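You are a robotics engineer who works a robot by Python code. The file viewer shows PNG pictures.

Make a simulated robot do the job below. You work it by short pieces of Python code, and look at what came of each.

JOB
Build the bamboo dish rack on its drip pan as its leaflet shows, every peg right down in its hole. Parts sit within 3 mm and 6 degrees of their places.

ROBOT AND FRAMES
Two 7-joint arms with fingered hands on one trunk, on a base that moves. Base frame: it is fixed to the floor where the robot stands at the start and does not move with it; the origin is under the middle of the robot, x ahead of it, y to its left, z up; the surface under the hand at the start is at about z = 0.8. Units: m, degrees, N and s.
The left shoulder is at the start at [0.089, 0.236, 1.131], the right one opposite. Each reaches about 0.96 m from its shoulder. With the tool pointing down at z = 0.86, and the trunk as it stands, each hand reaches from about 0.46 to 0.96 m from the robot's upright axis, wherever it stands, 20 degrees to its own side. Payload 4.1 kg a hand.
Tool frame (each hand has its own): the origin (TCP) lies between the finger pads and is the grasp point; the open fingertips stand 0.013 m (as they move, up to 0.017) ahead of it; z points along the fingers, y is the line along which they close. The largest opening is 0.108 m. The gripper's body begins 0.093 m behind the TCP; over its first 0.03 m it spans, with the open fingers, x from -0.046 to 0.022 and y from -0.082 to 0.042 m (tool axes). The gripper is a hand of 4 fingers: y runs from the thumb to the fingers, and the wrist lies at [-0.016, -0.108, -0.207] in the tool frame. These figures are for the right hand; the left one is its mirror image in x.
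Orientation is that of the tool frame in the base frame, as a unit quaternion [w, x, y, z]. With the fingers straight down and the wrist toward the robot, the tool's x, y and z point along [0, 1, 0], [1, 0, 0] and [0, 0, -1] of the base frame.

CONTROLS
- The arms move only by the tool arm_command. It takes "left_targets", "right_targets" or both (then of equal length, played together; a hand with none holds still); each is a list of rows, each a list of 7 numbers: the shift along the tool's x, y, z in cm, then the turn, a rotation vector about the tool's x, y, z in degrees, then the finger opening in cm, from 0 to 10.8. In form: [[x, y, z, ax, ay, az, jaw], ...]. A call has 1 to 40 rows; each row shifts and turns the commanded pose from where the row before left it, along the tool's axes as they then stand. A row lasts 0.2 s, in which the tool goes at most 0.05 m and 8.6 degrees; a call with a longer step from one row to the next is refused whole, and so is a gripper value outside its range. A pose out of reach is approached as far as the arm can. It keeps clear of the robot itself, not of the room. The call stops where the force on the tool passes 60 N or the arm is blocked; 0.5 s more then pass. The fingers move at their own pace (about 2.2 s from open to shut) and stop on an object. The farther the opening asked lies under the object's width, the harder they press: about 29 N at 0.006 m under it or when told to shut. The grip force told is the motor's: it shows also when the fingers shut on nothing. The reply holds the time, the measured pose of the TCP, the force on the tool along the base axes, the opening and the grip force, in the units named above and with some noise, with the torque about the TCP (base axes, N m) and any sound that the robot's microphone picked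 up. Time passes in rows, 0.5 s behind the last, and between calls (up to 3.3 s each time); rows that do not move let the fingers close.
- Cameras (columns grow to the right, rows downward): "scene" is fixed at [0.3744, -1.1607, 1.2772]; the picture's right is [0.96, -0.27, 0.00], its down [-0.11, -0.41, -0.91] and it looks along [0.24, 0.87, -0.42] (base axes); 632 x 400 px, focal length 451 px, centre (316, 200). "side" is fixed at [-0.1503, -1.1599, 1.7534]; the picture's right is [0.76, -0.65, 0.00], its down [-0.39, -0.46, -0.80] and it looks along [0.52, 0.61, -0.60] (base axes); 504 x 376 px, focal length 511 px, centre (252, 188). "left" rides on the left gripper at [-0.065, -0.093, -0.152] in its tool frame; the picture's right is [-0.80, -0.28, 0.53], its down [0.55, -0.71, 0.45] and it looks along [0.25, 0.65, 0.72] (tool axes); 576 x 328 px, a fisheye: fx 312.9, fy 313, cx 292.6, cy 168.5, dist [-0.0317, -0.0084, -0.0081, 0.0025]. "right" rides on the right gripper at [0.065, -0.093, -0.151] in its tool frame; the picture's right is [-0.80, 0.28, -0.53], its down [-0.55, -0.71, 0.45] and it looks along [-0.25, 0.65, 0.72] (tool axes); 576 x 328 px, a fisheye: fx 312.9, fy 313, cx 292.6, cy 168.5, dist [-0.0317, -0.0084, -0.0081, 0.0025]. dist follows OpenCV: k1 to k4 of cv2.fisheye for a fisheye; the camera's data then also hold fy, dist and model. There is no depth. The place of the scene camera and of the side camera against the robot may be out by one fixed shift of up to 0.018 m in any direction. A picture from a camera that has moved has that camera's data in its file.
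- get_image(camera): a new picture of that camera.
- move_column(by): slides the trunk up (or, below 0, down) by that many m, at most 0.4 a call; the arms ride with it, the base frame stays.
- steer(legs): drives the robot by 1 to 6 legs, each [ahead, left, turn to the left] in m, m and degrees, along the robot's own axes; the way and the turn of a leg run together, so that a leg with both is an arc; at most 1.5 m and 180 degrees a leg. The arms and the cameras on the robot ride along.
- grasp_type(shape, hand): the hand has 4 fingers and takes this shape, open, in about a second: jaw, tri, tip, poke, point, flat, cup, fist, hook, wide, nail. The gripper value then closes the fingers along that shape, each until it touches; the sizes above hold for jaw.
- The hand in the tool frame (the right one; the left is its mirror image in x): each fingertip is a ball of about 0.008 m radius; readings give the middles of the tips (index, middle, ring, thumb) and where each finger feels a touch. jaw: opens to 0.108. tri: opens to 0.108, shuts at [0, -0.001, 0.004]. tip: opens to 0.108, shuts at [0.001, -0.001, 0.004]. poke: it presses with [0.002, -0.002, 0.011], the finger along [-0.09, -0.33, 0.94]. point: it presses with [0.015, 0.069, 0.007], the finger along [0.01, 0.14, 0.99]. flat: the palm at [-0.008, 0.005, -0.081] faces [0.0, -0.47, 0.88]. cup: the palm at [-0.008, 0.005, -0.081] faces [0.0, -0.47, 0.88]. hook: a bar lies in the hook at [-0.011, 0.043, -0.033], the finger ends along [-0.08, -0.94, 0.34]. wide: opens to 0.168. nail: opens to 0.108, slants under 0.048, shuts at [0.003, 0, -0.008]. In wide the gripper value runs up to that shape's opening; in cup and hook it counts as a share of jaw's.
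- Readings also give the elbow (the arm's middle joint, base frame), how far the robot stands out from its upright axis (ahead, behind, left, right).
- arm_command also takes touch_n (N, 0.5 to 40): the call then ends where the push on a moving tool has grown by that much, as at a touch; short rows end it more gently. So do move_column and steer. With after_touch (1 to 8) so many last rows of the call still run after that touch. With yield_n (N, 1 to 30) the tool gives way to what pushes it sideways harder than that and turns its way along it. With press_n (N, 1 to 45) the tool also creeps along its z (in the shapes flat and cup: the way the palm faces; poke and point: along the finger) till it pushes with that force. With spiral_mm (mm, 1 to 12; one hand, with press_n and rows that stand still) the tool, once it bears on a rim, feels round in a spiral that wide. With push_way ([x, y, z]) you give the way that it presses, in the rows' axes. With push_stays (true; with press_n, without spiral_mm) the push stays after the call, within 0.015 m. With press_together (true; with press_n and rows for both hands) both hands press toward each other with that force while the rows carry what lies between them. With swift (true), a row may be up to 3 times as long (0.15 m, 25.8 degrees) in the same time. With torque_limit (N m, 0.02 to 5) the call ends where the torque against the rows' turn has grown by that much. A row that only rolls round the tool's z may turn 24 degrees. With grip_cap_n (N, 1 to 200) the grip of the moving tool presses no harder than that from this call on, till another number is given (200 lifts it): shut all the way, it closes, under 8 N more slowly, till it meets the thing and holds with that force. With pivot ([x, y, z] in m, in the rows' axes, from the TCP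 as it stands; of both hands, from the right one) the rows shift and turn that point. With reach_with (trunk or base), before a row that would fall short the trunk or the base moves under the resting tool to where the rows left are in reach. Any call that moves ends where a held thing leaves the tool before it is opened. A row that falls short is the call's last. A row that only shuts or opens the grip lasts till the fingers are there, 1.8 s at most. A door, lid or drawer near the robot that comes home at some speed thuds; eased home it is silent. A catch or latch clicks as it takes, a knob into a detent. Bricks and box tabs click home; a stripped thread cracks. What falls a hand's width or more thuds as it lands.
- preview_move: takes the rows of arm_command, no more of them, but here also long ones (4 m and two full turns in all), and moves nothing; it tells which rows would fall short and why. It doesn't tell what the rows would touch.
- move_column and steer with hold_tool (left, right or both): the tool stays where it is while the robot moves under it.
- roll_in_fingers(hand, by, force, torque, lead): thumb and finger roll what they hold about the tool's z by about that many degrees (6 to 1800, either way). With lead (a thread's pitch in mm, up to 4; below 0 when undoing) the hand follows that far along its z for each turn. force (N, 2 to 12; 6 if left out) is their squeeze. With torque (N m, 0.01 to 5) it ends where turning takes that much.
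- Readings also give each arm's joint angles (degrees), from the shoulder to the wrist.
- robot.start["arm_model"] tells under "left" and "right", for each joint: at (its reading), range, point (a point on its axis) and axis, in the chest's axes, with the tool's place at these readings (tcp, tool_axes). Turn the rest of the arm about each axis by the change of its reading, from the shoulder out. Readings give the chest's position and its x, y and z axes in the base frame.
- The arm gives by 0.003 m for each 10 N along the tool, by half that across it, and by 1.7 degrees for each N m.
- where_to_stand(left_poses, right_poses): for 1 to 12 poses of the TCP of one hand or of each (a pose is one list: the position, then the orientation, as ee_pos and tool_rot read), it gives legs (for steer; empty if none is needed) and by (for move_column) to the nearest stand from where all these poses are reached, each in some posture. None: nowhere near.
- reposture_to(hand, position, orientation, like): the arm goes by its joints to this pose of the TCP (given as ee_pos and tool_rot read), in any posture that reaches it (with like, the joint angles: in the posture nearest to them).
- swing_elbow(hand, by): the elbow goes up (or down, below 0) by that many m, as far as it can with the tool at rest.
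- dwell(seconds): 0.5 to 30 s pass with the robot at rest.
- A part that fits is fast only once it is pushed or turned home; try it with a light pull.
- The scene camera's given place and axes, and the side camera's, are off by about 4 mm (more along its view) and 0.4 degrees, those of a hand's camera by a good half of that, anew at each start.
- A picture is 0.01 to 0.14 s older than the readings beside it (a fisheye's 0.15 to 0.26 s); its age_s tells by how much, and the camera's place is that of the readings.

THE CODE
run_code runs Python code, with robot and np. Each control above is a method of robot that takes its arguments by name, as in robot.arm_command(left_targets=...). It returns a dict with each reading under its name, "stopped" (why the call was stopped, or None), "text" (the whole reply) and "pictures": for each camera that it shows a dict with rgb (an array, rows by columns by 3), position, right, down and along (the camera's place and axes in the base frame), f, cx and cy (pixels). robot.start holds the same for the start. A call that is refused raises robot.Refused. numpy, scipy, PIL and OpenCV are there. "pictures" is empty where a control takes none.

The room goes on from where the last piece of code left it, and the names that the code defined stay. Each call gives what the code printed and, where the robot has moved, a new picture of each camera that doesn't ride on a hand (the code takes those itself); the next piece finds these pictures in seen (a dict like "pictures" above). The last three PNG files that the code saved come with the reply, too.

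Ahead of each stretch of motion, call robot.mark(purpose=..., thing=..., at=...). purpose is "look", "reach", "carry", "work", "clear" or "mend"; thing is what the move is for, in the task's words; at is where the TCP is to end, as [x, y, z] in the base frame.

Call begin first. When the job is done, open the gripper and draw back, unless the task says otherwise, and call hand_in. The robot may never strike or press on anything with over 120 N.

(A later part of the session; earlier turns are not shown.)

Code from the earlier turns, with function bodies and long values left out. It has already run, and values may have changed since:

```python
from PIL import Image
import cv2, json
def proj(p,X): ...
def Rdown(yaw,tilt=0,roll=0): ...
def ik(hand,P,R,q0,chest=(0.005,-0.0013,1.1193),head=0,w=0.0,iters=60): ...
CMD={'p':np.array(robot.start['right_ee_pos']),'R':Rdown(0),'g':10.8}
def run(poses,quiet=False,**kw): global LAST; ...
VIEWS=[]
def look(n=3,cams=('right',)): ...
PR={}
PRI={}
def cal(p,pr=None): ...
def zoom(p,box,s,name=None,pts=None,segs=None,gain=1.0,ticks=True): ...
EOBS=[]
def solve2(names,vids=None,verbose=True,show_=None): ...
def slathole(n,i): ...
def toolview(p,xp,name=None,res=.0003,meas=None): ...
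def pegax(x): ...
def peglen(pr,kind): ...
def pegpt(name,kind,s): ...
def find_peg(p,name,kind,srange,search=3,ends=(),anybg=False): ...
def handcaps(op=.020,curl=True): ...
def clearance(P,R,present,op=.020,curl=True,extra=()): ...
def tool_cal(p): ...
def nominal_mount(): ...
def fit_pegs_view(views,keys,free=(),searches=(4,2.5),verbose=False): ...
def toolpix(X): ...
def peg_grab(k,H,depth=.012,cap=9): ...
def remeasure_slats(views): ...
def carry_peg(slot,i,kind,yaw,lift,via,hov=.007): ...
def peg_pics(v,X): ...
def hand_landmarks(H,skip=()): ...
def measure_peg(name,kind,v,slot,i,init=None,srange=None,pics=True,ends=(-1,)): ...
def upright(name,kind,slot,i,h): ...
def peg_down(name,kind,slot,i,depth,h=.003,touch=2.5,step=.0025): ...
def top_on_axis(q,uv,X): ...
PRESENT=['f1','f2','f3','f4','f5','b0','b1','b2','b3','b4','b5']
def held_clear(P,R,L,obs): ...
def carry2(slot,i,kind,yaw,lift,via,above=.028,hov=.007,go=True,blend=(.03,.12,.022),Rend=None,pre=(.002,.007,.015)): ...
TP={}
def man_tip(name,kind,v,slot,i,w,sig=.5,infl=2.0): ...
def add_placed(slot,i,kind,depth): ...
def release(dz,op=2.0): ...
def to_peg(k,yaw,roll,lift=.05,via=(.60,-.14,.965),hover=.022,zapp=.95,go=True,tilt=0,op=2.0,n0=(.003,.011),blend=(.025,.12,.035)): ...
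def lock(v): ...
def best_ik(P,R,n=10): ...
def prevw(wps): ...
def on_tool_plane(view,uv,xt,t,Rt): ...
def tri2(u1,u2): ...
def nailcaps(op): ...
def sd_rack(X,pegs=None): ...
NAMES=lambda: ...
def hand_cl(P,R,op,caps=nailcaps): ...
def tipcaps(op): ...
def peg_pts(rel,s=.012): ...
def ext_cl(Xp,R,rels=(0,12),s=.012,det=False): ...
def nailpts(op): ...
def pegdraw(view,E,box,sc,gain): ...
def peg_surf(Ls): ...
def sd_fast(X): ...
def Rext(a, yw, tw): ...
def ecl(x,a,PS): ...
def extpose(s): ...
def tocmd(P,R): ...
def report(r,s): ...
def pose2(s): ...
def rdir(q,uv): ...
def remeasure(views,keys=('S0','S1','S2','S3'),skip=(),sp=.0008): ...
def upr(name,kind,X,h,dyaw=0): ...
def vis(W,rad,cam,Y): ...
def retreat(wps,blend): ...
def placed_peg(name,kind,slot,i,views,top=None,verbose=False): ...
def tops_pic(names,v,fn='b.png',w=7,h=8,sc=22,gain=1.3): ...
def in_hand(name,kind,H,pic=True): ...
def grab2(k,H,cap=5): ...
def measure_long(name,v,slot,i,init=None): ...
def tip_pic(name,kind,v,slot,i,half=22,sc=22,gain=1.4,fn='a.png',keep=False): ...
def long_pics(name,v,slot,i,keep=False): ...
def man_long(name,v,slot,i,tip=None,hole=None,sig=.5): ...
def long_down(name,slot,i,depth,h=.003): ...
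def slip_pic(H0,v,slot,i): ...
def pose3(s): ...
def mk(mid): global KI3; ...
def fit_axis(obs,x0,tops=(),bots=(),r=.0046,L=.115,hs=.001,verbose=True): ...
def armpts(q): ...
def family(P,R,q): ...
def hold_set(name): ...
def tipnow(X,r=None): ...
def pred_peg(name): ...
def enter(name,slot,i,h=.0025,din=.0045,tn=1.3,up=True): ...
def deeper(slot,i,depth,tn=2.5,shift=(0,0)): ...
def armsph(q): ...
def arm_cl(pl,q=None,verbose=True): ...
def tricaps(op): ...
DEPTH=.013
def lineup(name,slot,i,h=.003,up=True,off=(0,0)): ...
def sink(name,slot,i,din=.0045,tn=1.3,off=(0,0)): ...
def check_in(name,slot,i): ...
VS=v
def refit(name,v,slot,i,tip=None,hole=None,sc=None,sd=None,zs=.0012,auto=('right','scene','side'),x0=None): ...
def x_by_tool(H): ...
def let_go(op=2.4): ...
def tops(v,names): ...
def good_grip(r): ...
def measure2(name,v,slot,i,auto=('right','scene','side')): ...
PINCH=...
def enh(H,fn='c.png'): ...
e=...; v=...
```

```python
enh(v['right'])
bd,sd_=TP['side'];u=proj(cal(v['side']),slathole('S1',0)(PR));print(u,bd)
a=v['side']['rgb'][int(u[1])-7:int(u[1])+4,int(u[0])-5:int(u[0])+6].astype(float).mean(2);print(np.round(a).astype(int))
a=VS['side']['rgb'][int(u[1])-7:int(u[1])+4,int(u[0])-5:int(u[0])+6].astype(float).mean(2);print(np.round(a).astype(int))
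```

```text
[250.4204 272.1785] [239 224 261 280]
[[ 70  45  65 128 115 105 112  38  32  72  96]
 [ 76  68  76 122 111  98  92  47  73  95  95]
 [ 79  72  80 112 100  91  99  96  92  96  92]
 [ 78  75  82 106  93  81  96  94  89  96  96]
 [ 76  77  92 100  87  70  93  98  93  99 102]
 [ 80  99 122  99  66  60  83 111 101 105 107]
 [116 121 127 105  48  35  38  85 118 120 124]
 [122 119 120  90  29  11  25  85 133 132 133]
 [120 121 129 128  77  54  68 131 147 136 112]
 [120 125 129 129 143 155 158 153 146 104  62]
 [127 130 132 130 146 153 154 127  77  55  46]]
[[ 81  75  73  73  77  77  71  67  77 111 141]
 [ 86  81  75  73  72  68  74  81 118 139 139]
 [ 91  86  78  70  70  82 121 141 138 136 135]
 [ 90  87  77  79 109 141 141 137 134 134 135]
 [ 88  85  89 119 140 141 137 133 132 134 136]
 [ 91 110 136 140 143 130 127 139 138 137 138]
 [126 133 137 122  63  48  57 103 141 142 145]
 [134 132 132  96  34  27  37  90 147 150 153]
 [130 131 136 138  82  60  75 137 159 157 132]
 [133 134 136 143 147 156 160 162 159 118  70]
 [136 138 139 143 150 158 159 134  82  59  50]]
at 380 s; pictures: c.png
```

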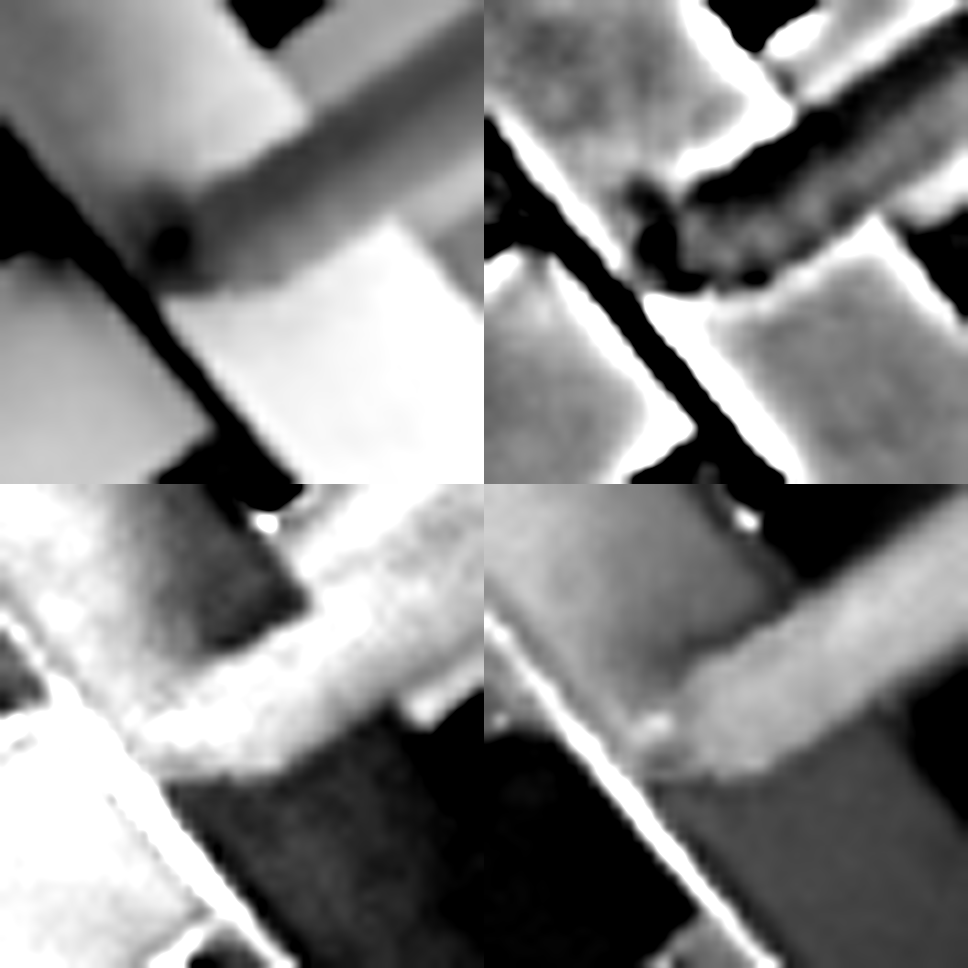

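```python
e=refit('p10b',v,1,0,tip=(497,480),auto=('right','side'))
if np.linalg.norm(e[:2])<.0035:
    e=sink('p10b',1,0,din=.0052,off=(0,-.0002));v=check_in('p10c',1,0)
```

```text
chi2 26.3 n 34
   p10b [ 0.3985 -0.5009  0.9604 -0.1335 -0.8216] +- [0.0004 0.001  0.0009 0.2516 0.5819]
   edges [('right', 18), ('side', 6)] tip-hole mm [-0.4  2.2  2.6] lean [-0.1 -0.8]
   tip centre in picture [501. 482.] hole [506. 463.]
   tip-hole mm [ 0.  -0.7 -4.4] None [-0.7, 0.3, -0.7] [[0.0102, 0.0034, 0.0049], [-0.0091, 0.0066, 0.0046], [-0.0276, -0.0062, -0.0657], [0.0008, -0.0094, 0.0032]] [[0.0039, 0.0027, 0.003], [-0.0053, 0.0036, 0.0049], None, [-0.0002, -0.0024, 0.0026]]
   tip centre in picture [503. 481.] hole [518. 474.]
at 383 s; pictures: scene, side, b.png, a.png
```

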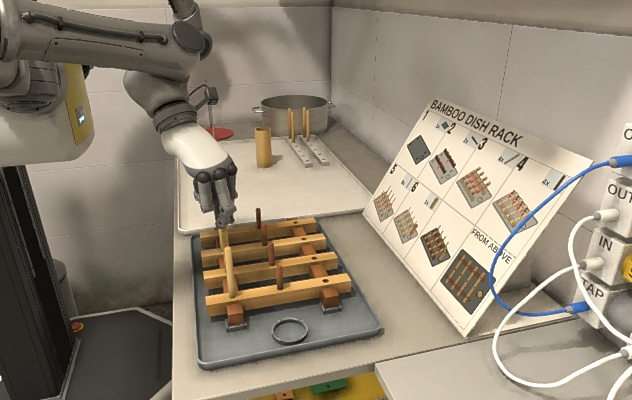

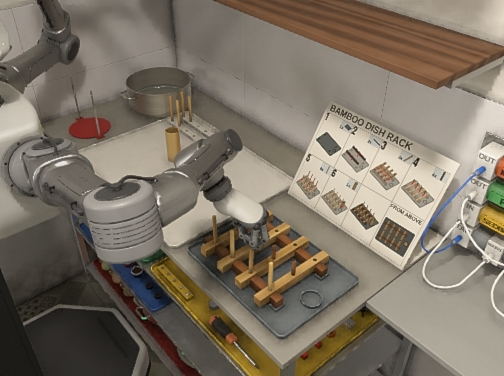

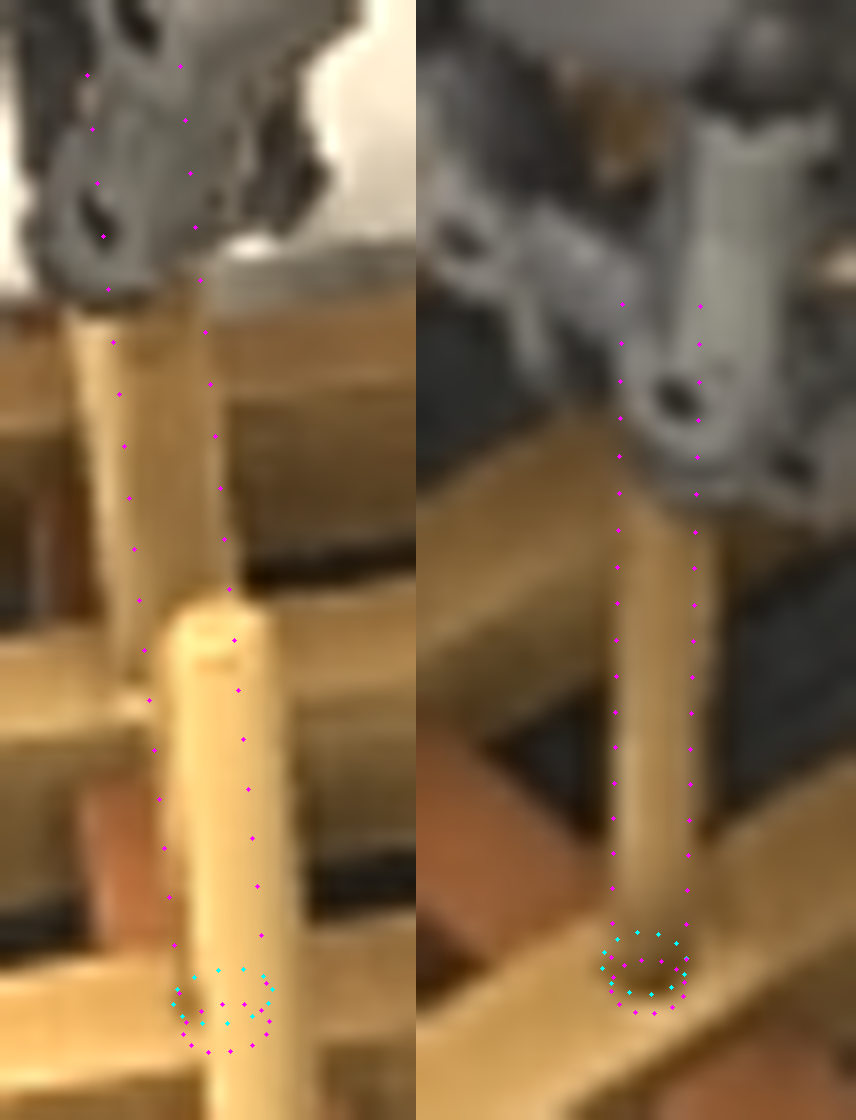

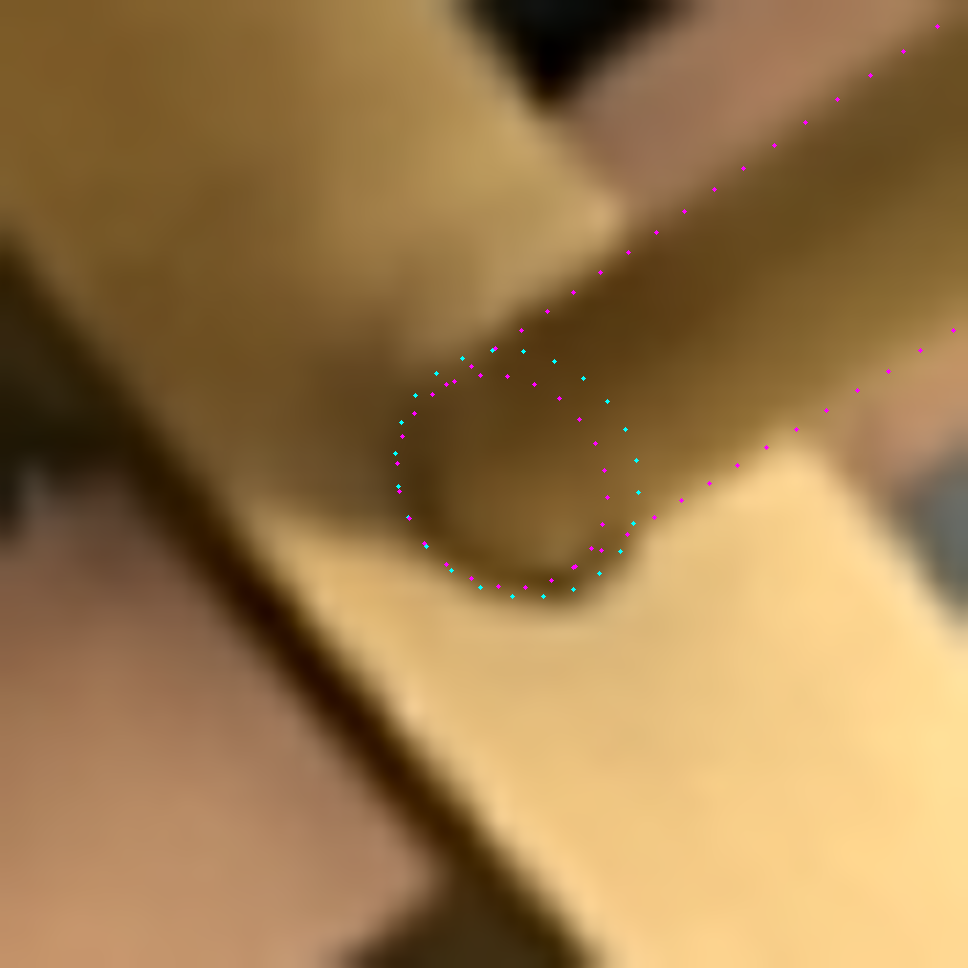

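```python
e=deeper(1,0,.033,tn=2.0,shift=(-.0004,.0008))
ok=False
if -e[2]>.025: ok=let_go()
print(ok)
v=look(3,('right','scene','side'))
Image.fromarray(zoom(v['right'],(220,160,360,300),6,gain=1.5)).save('a.png')
add_placed(1,0,'L',.029)
def tri3(op):
    d=(op-.028)/2;C=[]
    def chain(pts,rs):
        for i in range(len(pts)-1):
            for s in np.linspace(0,1,6): C.append(np.r_[np.array(pts[i])*(1-s)+np.array(pts[i+1])*s,rs[i]*(1-s)+rs[i+1]*s])
    for x0,x1 in((.0095,.015),(-.0095,-.008)):
        chain([(x0,.022+d,.004),(x0,.036+d,-.009),((x0+x1)/2,.047+.7*d,-.036),(x1,.03,-.085)],[.008,.008,.0095,.011])
    chain([(0,-.022-d,.003),(-.001,-.033-d,-.021),(.001,-.0415-.6*d,-.057),(.003,-.033,-.10)],[.008,.0105,.012,.015])
    chain([(-.028,-.008,-.06),(-.029,-.004,-.045),(-.031,.0245,-.040),(-.03,.032,-.087)],[.008,.008,.009,.011])
    for x in(.008,-.012,-.032): chain([(x,.026,-.094),(x,-.06,-.13)],[.018,.018])
    chain([(.065,-.093,-.151),(.075,-.11,-.175)],[.025,.025])
    return np.array(C)
def pegs_cl(P,R,op,pegs):
    C=tri3(op);W=C[:,:3]@R.T+P
    if not pegs: return 1,None
    D=np.array([np.hypot(np.maximum(np.hypot(W[:,0]-PR[k][0],W[:,1]-PR[k][1])-.0045,0),np.maximum(W[:,2]-PR[k][2],0))-C[:,3] for k in pegs]);return D.min(),pegs[D.min(1).argmin()]
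qs=[100,8,-82,47,-112,73,-98]
for k,others in(('f4',['b4','f5','b5']),('b4',['f4','f5','b5']),('f4',['f5','b5']),('f5',['b5']),('b5',['f5']),('f5',[]),('b5',[])):
    print(k,others)
    for yaw in(-45,-30,-15,0,15,30):
        row=[]
        for roll in(0,8,16,24):
            R=Rdown(yaw,0,roll);P=PR[k][:3]-[0,0,.013]-R@PINCH;c=pegs_cl(P,R,.02,others)[0]
            ms=[ik('right',P+[0,0,dz],R,qs,chest=(.002,0,1.111),iters=40) for dz in(0,.06)]
            row.append('%4.0f/%s'%(min(c,.099)*1000,'  --' if max(m[1] for m in ms)>.001 else '%4.0f'%min(m[2] for m in ms)))
        print('   yaw',yaw,' '.join(row))
```

```text
tip-hole mm [ -0.2  -0.4 -28.8] stopped in row 9 (right hand): the force on the tool changed by as much as was asked; the commanded pose now lies on the row's line, as far along as the tool got [-0.4, 1.0, 0.4] [[0.0102, 0.0034, 0.0049], [-0.0088, 0.0071, 0.0044], [-0.0276, -0.0062, -0.0657], [0.0011, -0.0109, 0.0026]] [[0.0036, 0.0029, 0.0032], [-0.003, 0.0042, 0.0045], None, [-0.0001, -0.004, 0.0045]]
   pressed None [1.1, -0.4, 3.3] [[0.0102, 0.0034, 0.0049], [-0.0088, 0.0071, 0.0044], [-0.0276, -0.0062, -0.0657], [0.0011, -0.0109, 0.0026]] [[0.0038, 0.0024, 0.0038], [-0.004, 0.0041, 0.0044], None, [-0.0012, -0.0049, 0.0045]]
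   opened None [-0.5, 0.7, -0.2] 0.0055 [[0.0097, 0.0068, 0.0054], [-0.0097, 0.0101, 0.0038], [-0.0276, -0.0062, -0.0657], [0.0, -0.0136, 0.0029]] None
True
f4 ['b4', 'f5', 'b5']
   yaw -45   14/  --   16/  13   18/  19   19/  23
   yaw -30    6/  13    9/  21   11/  26   13/  30
   yaw -15    4/  21    5/  27    6/  31    8/  35
   yaw 0    7/  26    7/  31    6/  35    6/  39
   yaw 15    4/  31    3/  35    2/  38    2/  41
   yaw 30    6/  29    4/  28    2/  26   -2/  23
b4 ['f4', 'f5', 'b5']
   yaw -45   20/  --   18/  --   15/  13   11/  20
   yaw -30   15/  --   12/  13    9/  22    7/  27
   yaw -15   10/  11    9/  22    7/  28    6/  32
   yaw 0    9/  21    9/  27   10/  32   10/  36
   yaw 15   12/  26   13/  30   15/  33   16/  36
   yaw 30   17/  15   19/  14   19/  11   19/   7
f4 ['f5', 'b5']
   yaw -45   20/  --   22/  13   23/  19   23/  23
   yaw -30   27/  13   28/  21   28/  26   28/  30
   yaw -15   33/  21   33/  27   33/  31   33/  35
   yaw 0   27/  26   28/  31   28/  35   29/  39
   yaw 15   21/  31   23/  35   23/  38   24/  41
   yaw 30   18/  29   19/  28   19/  26   19/  23
f5 ['b5']
   yaw -45   14/  --   16/  --   18/   8   19/  15
   yaw -30    6/  --    9/   9   11/  17   13/  22
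   yaw -15    4/   9    5/  18    6/  23    8/  28
   yaw 0    7/  17    7/  23    6/  28    6/  32
   yaw 15    4/  22    3/  27    2/  31    2/  34
   yaw 30    6/  25    4/  25    2/  24   -2/  21
b5 ['f5']
   yaw -45   21/  --   18/  --   15/  --   11/   7
   yaw -30   15/  --   12/  --    9/   9    7/  18
   yaw -15   10/  --    9/  --    7/  18    6/  24
   yaw 0    9/  --    9/  16   10/  23   10/  28
   yaw 15   12/  12   13/  20   15/  25   16/  28
   yaw 30   17/   7   19/   7   21/   5   23/   2
f5 []
   yaw -45   99/  --   99/  --   99/   8   99/  15
   yaw -30   99/  --   99/   9   99/  17   99/  22
   yaw -15   99/   9   99/  18   99/  23   99/  28
   yaw 0   99/  17   99/  23   99/  28   99/  32
   yaw 15   99/  22   99/  27   99/  31   99/  34
   yaw 30   99/  25   99/  25   99/  24   99/  21
b5 []
   yaw -45   99/  --   99/  --   99/  --   99/   7
   yaw -30   99/  --   99/  --   99/   9   99/  18
   yaw -15   99/  --   99/  --   99/  18   99/  24
   yaw 0   99/  --   99/  16   99/  23   99/  28
   yaw 15   99/  12   99/  20   99/  25   99/  28
   yaw 30   99/   7   99/   7   99/   5   99/   2
at 388 s; pictures: scene, side, a.png
```

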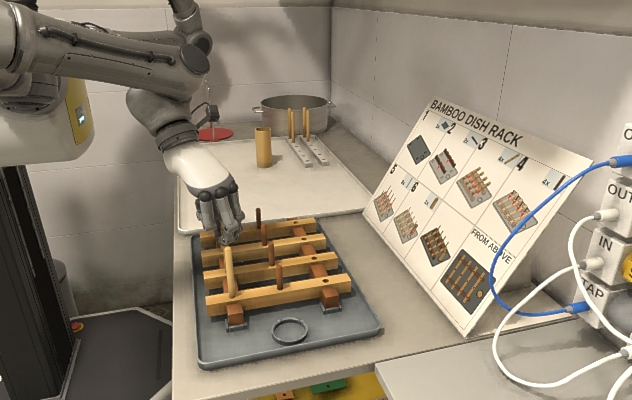

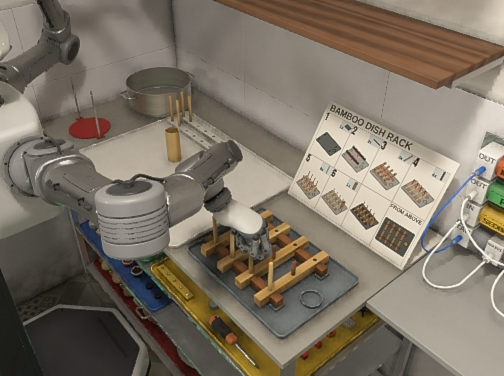

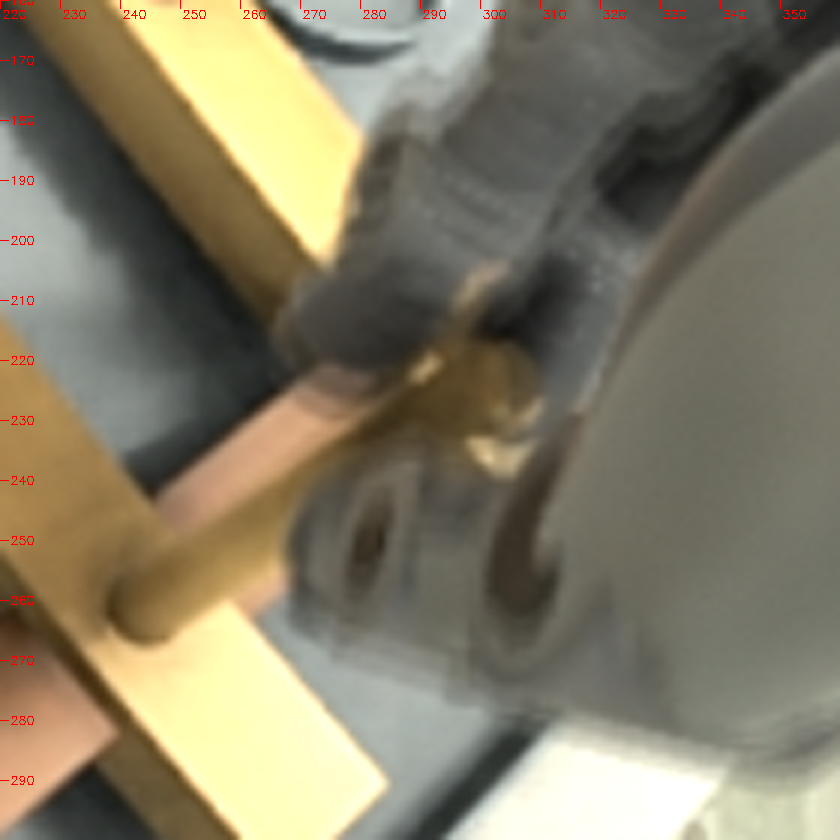

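```python
CMD['g']=2.2;PINCH=np.array([.0003,.0012,.004])
def clearance(P,R,present,op=.022,curl=True,extra=()):
    C=tri3(op);W=C[:,:3]@R.T+P;best=(1,None)
    for k,c,rad in [(k,PR[k][:3],.0045) for k in present]+list(extra):
        d=(np.hypot(np.maximum(np.hypot(W[:,0]-c[0],W[:,1]-c[1])-rad,0),np.maximum(W[:,2]-c[2],0))-C[:,3]).min()
        if d<best[0]: best=(d,k)
    return best
v=to_peg('f4',-42,12,lift=.066,via=(.58,-.17,1.01),hover=.020,zapp=.975,op=2.2,n0=(.001,.008,.024),blend=(.02,.12,.035))
if isinstance(v,dict):
    H=lock(v);tops(v,['q00','q10','q20','q30'])
```

```text
rows 25 min clearance on the way 18.4 q00 at grip (np.float64(0.015332279124305286), 'b4')
25 rows: every row is in reach
right fingertips at the last pose, as now bent (base frame): [[0.691, 0.23, 0.942], [0.679, 0.216, 0.939], [0.642, 0.207, 0.999], [0.663, 0.242, 0.942]]
t 394.4 stopped: None | ee_pos=[0.6759, 0.2301, 0.9434] contact_force=[0.9, -0.2, 0.7] wrist_torque=[0.02, 0.02, -0.01] gripper_width=0.0203 finger_force=0.2 joint angles=[105.8, -3.0, -81.1, 41.2, -113.9, 88.7, -68.7] elbow=[0.4266, -0.0474, 1.193]
    ["right joints allow a turn about the tool's z of: [20.0, -90.0]", 'stops so far: 1, the hardest at 78 N']
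    err mm [-1.9  2.  -0.5] deg [-0.3  -0.08  0.16]
['f4', 'f5', 'b4', 'b5']
chi2 37.2 n 79
   v268 [-0.0003  0.0012 -0.0003  0.0227 -0.0048  0.1075] +- [0.0003 0.0003 0.0005 0.0807 0.072  0.0747]
chi2 34.9 n 84
   v268 [-0.0004  0.0012 -0.0001  0.0358 -0.0288  0.1059] +- [0.0003 0.0003 0.0005 0.0804 0.0708 0.074 ]
tool by camera - measured mm [-0.9  0.3  0.7] cmd [-2.8  2.3  0.2]
   q00 [ 0.3982 -0.573   0.9301 -0.4377 -0.2283]
   q10 [ 0.3959 -0.5017  0.9379 -2.721   0.9685]
   q20 [ 0.3983 -0.4323  0.9299  0.0351  0.5647]
   q30 [ 0.3992 -0.3616  0.9274 -0.8985 -1.2877]
at 394 s; pictures: scene, side, a.png, b.png
```

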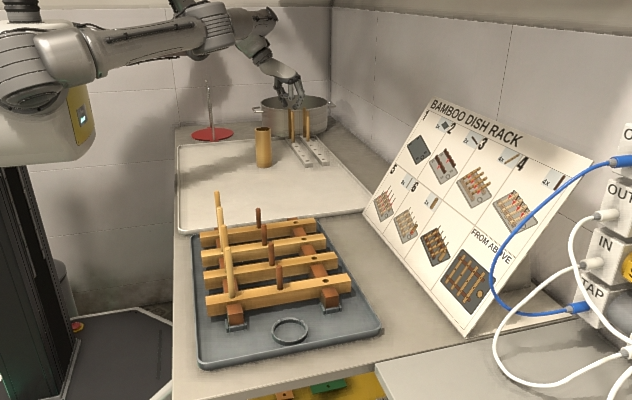

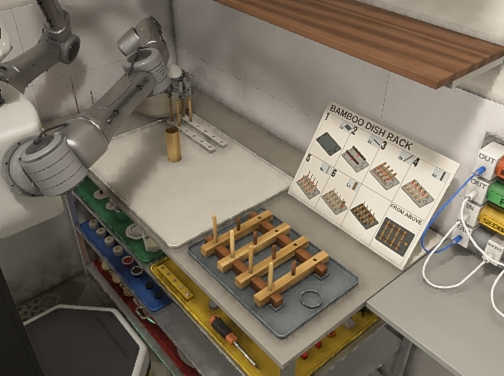

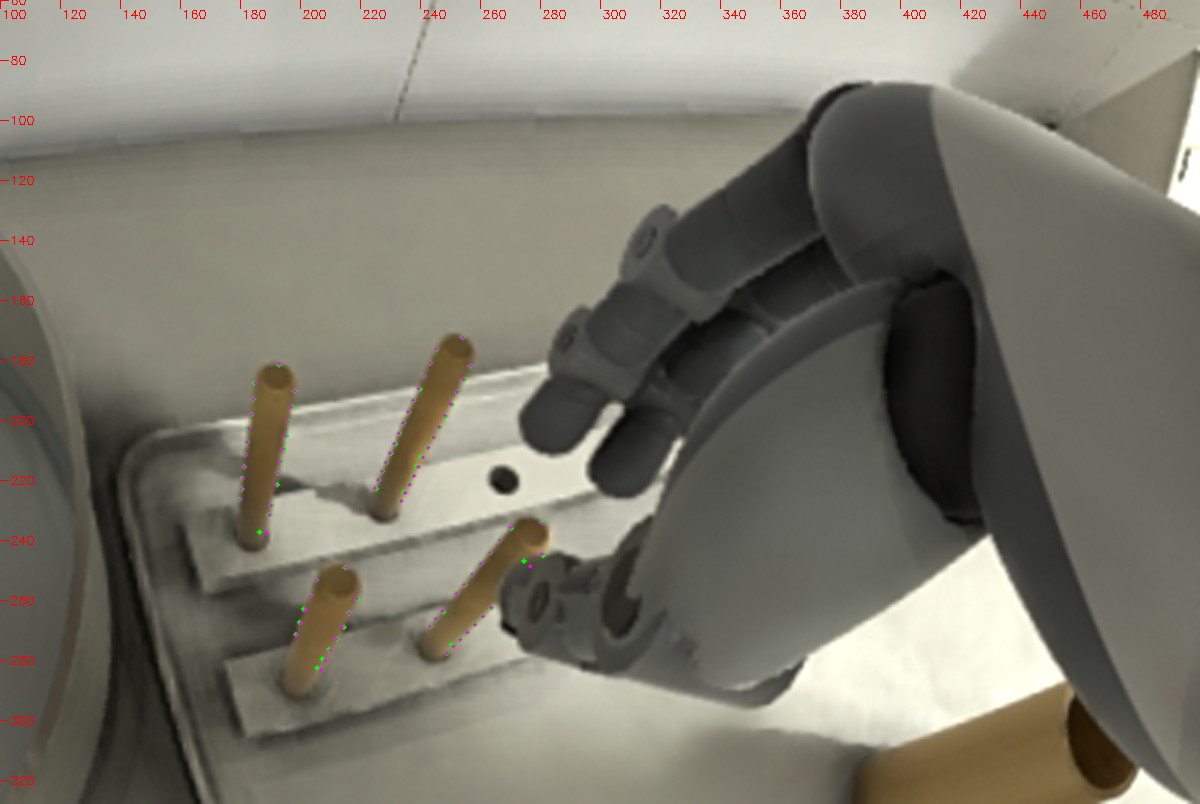

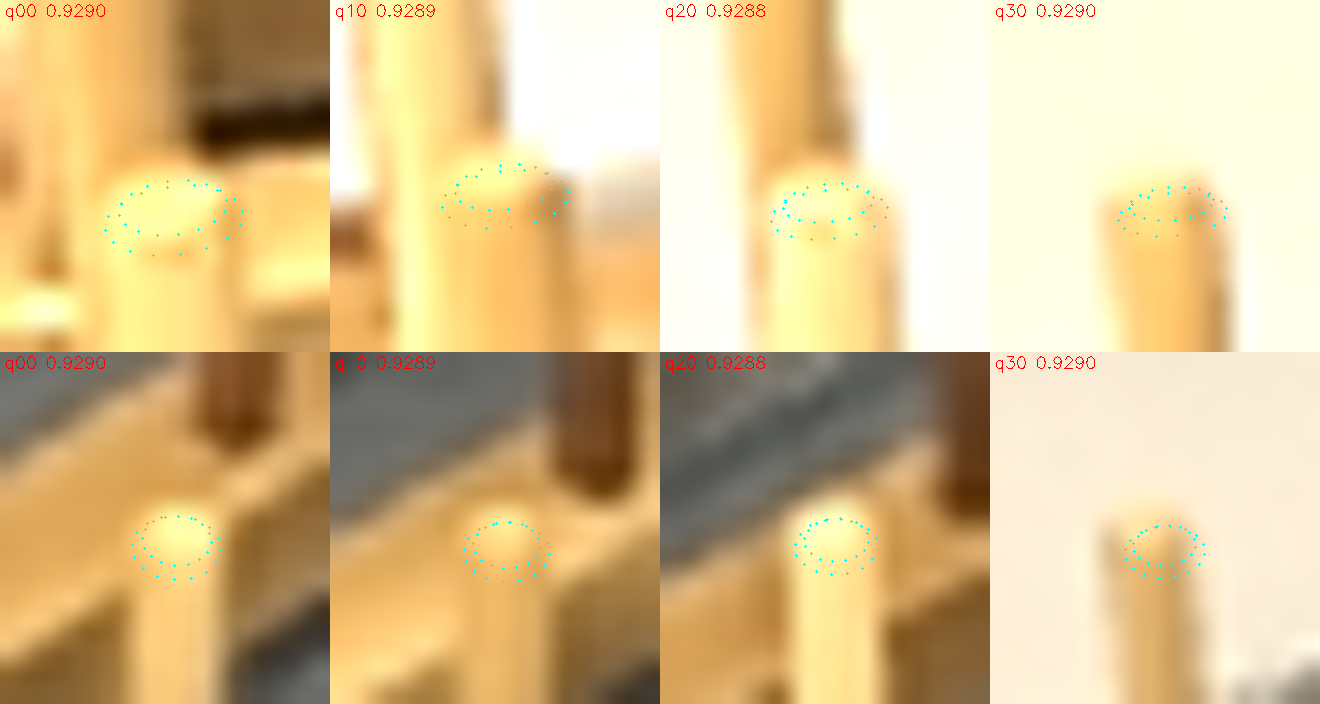

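```python
VS=v;CUPV=[v['right']]
r=peg_grab('f4',H,depth=.013,cap=3)
if r is not None and good_grip(r):
    PRESENT.remove('f4');PINCH=np.array([.0005,.001,.0038])
    v=carry2(0,2,'L',-42,.062,[.63,-.16,1.0],above=.04,hov=.008,blend=(.03,.12,.025))
    if isinstance(v,dict): e=measure2('p02c',v,0,2)
```

```text
move [  2.8  -2.3 -33.2]
t 397.3 stopped: None | ee_pos=[0.6776, 0.229, 0.9108] contact_force=[0.4, 0.7, 0.0] wrist_torque=[0.0, -0.02, 0.03] gripper_width=0.0003 finger_force=3.2 joint angles=[103.3, -3.9, -82.8, 40.9, -114.9, 86.7, -67.5] elbow=[0.4255, -0.0476, 1.174]
    ["right joints allow a turn about the tool's z of: [20.0, -90.0]", 'stops so far: 1, the hardest at 78 N']
    err mm [-2.9  3.3  0.2] deg [-0.34  0.03  0.16]
[[0.0099, 0.0084, 0.005], [-0.0099, 0.0048, 0.0033], [-0.0271, -0.0067, -0.0637], [0.0009, -0.0107, 0.0036]] [[0.0055, 0.0038, 0.0041], None, None, [0.0022, -0.0037, 0.0044]]
at 397 s; pictures: scene, side
```

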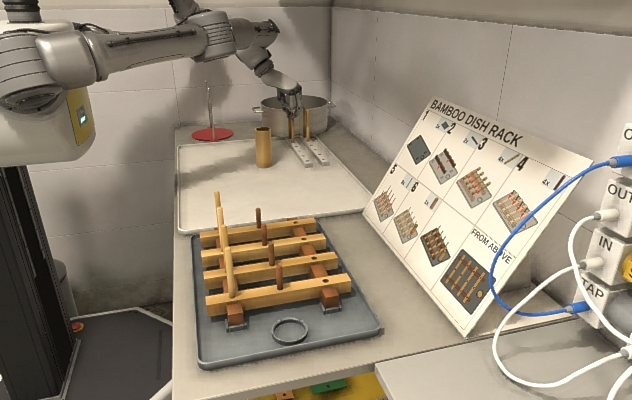

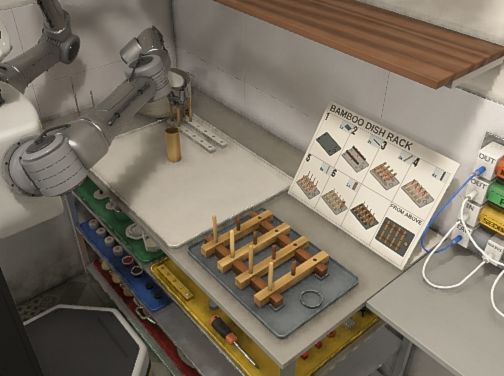

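```python
r=run([(CMD['p'],CMD['R'],0.)]*2,quiet=True);print(r['right_finger_force'],r['right_fingertips'],r.get('right_touch'))
Hh=look(3);Image.fromarray(zoom(Hh,(230,190,340,300),8,gain=1.6)).save('a.png')
```

```text
3.0 [[0.0099, 0.0084, 0.005], [-0.0099, 0.0048, 0.0033], [-0.0264, -0.0075, -0.0644], [0.0009, -0.0107, 0.0036]] [[0.0057, 0.0038, 0.0047], None, None, [0.0022, -0.0036, 0.0036]]
at 398 s; pictures: scene, side, a.png
```

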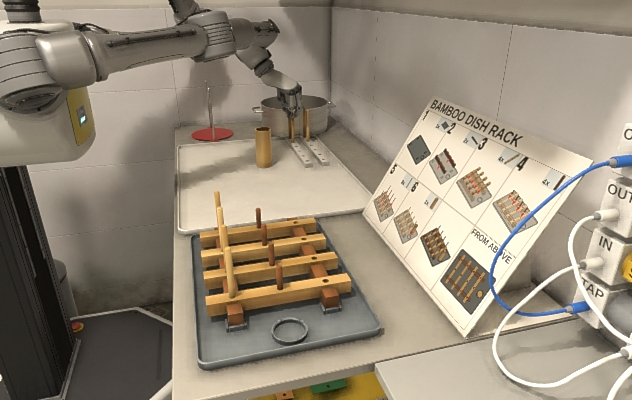

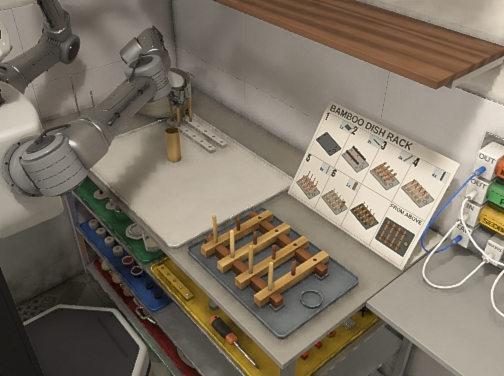

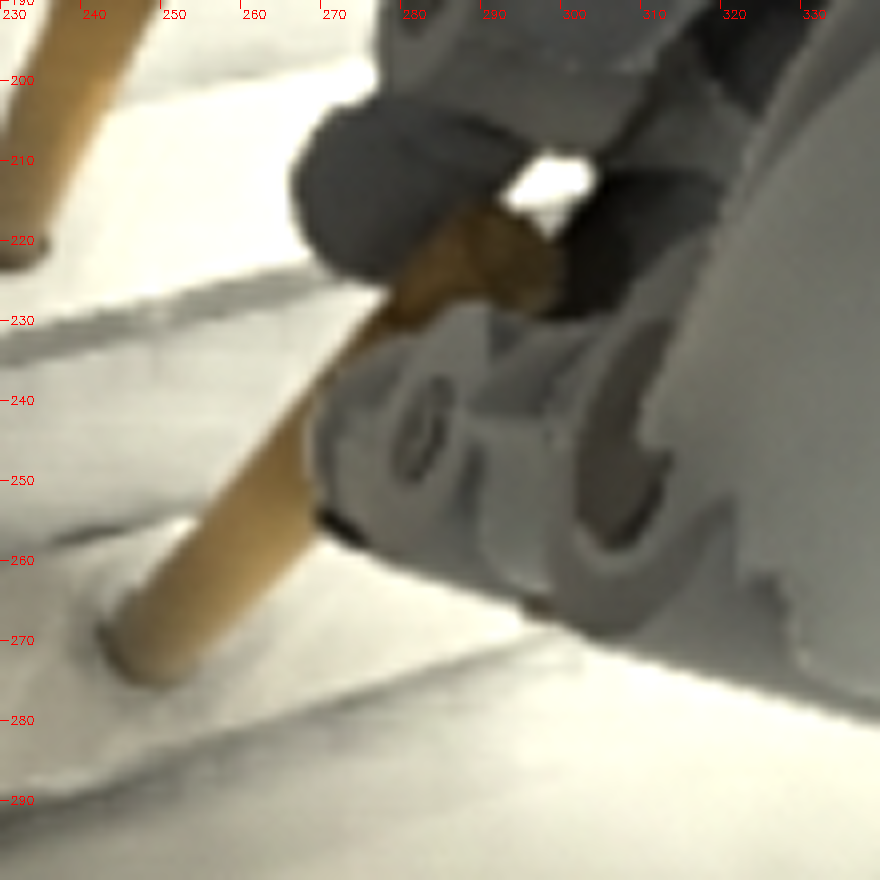

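```python
PRESENT.remove('f4');PINCH=np.array([.0025,.0005,.0038])
v=carry2(0,2,'L',-42,.062,[.63,-.16,1.0],above=.04,hov=.008,blend=(.03,.12,.025))
if isinstance(v,dict): e=measure2('p02c',v,0,2)
```

```text
rows 26 peg clearance 37.1 f5 hand 20.1 b4 hand at bottom (np.float64(0.052457245992123765), 'q01')
26 rows: every row is in reach
right fingertips at the last pose, as now bent (base frame): [[0.56, -0.569, 0.954], [0.545, -0.583, 0.952], [0.515, -0.597, 1.015], [0.539, -0.564, 0.954]]
t 404.8 stopped: None | ee_pos=[0.5464, -0.5713, 0.9571] contact_force=[0.4, -1.2, 0.3] wrist_torque=[-0.03, 0.01, -0.01] gripper_width=0.0 finger_force=3.3 joint angles=[75.4, 109.2, -85.3, 100.9, -100.9, 47.1, -115.4] elbow=[0.1119, -0.6022, 1.248]
    ["right joints allow a turn about the tool's z of: [310.0, -20.0]", 'stops so far: 1, the hardest at 78 N']
    err mm [0.1 2.8 0.9] deg [0.12 0.11 0.2 ]
[[0.0096, 0.0054, 0.0049], [-0.0099, 0.0048, 0.0033], [-0.0264, -0.0075, -0.0644], [0.0009, -0.0092, 0.0033]] [[0.0042, 0.0035, 0.0033], [-0.0033, 0.0052, 0.0037], None, [0.0018, -0.0019, 0.0041]]
chi2 25.0 n 49
   p02c [ 0.5497 -0.574   0.9666 -0.4011 -6.3562] +- [0.0004 0.0006 0.001  0.3204 0.5861]
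   landmarks 3 edges [('right', 12), ('scene', 15), ('side', 16)] tip-hole mm [ 1.7 10.7  9.4] lean [-0.4 -6.4]
   tip centre in picture [509. 483.] hole [706. 516.]
at 405 s; pictures: scene, side, b.png, a.png
```

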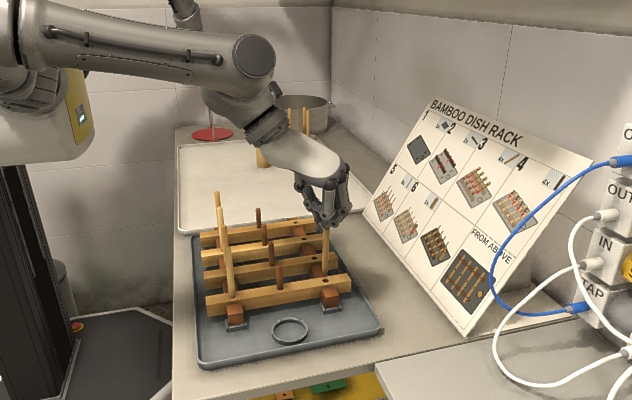

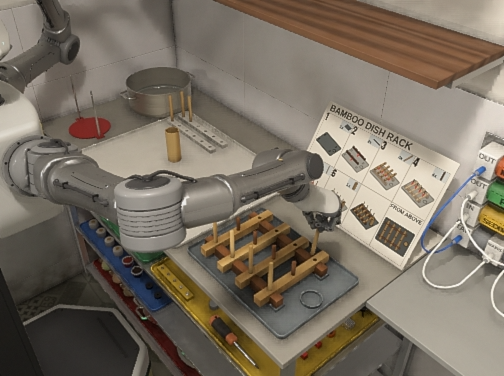

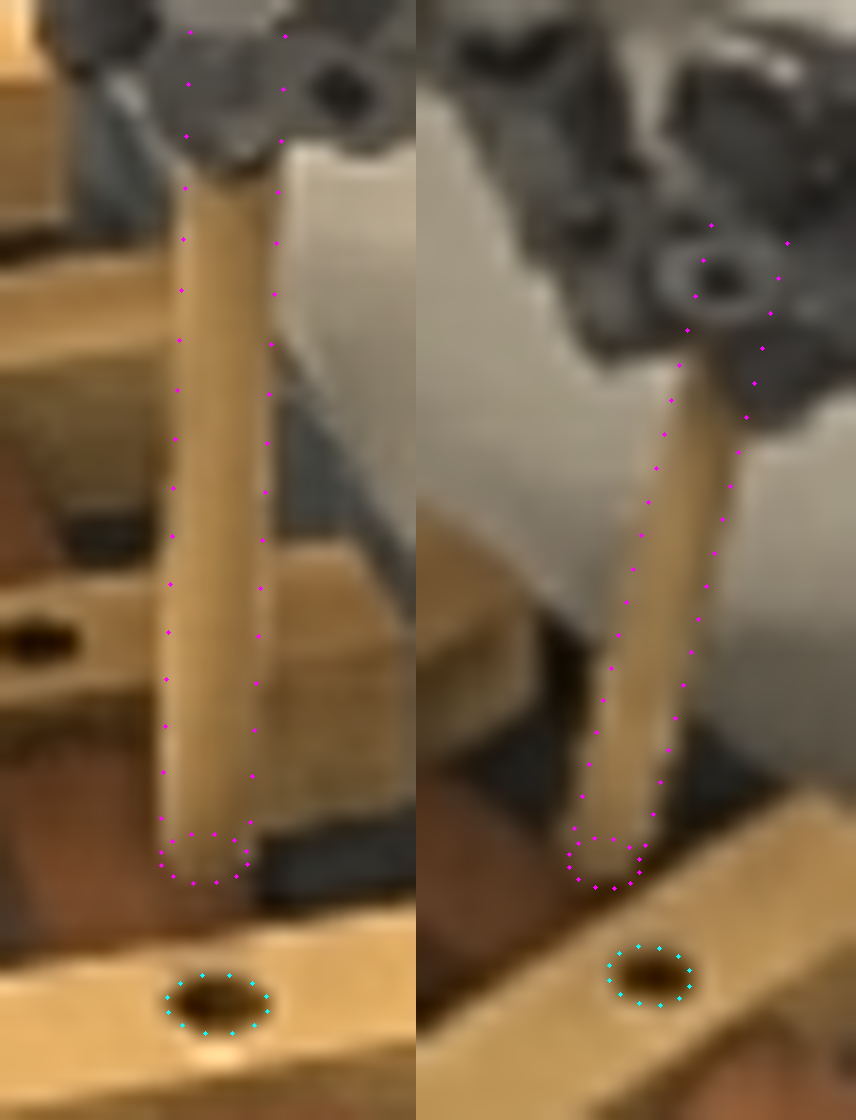

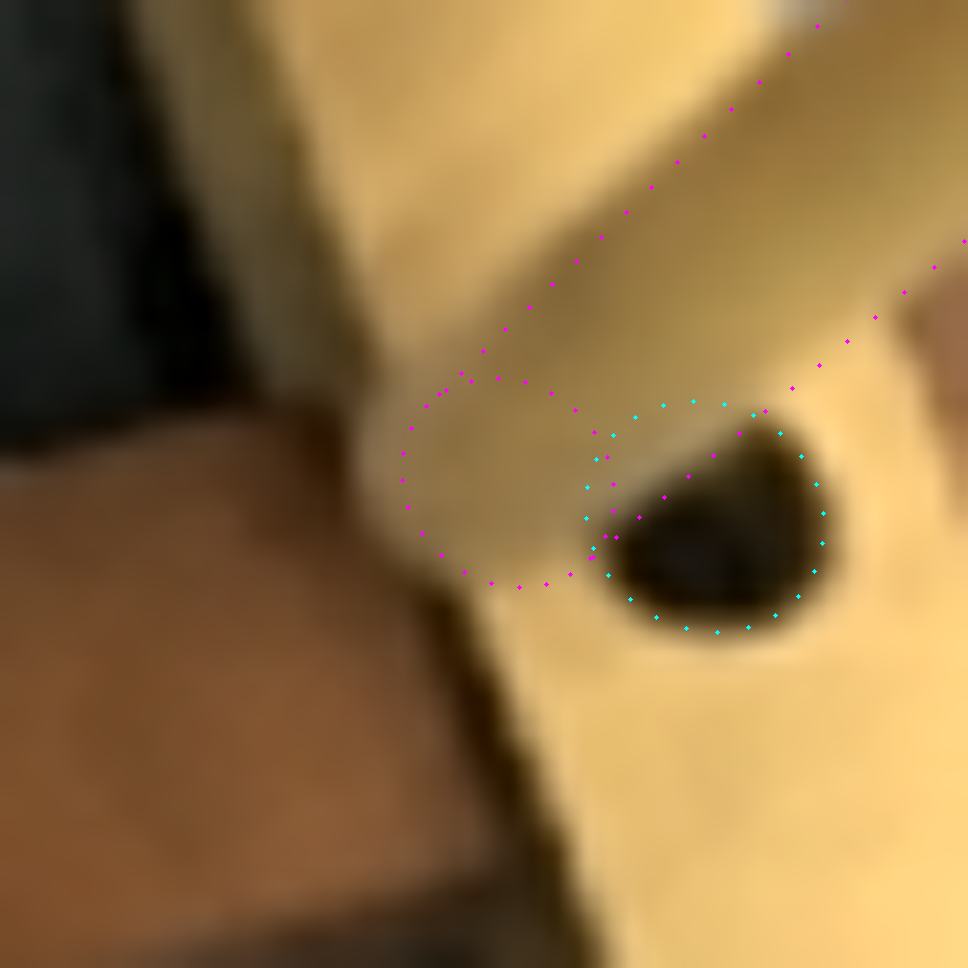

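```python
e=refit('p02c',v,0,2,tip=(458,482),hole=(711,519),sc=(204,858),sd=(600,860))
v1=v;v=look(4,('right','scene','side'))
x0,y0=TP['o'];a=v1['right']['rgb'][y0:y0+44,x0:x0+44].astype(float);b=v['right']['rgb'][y0:y0+44,x0:x0+44].astype(float);print('diff',np.abs(a-b).mean(),np.abs(a-b).max())
Image.fromarray(cv2.resize(np.hstack([a,b]).clip(0,255).astype(np.uint8),None,fx=11,fy=11,interpolation=cv2.INTER_CUBIC)).save('c.png')
```

```text
chi2 24.6 n 56
   p02c [ 0.5493 -0.5743  0.9657 -0.861  -7.1442] +- [0.0003 0.0005 0.0005 0.221  0.3579]
   edges [('right', 12), ('scene', 13), ('side', 17)] tip-hole mm [ 2.2 12.   8.7] lean [-0.9 -7.1]
   tip centre in picture [475. 487.] hole [709. 518.]
diff 1.4954803719008265 4.5
at 405 s; pictures: b.png, a.png, c.png
```

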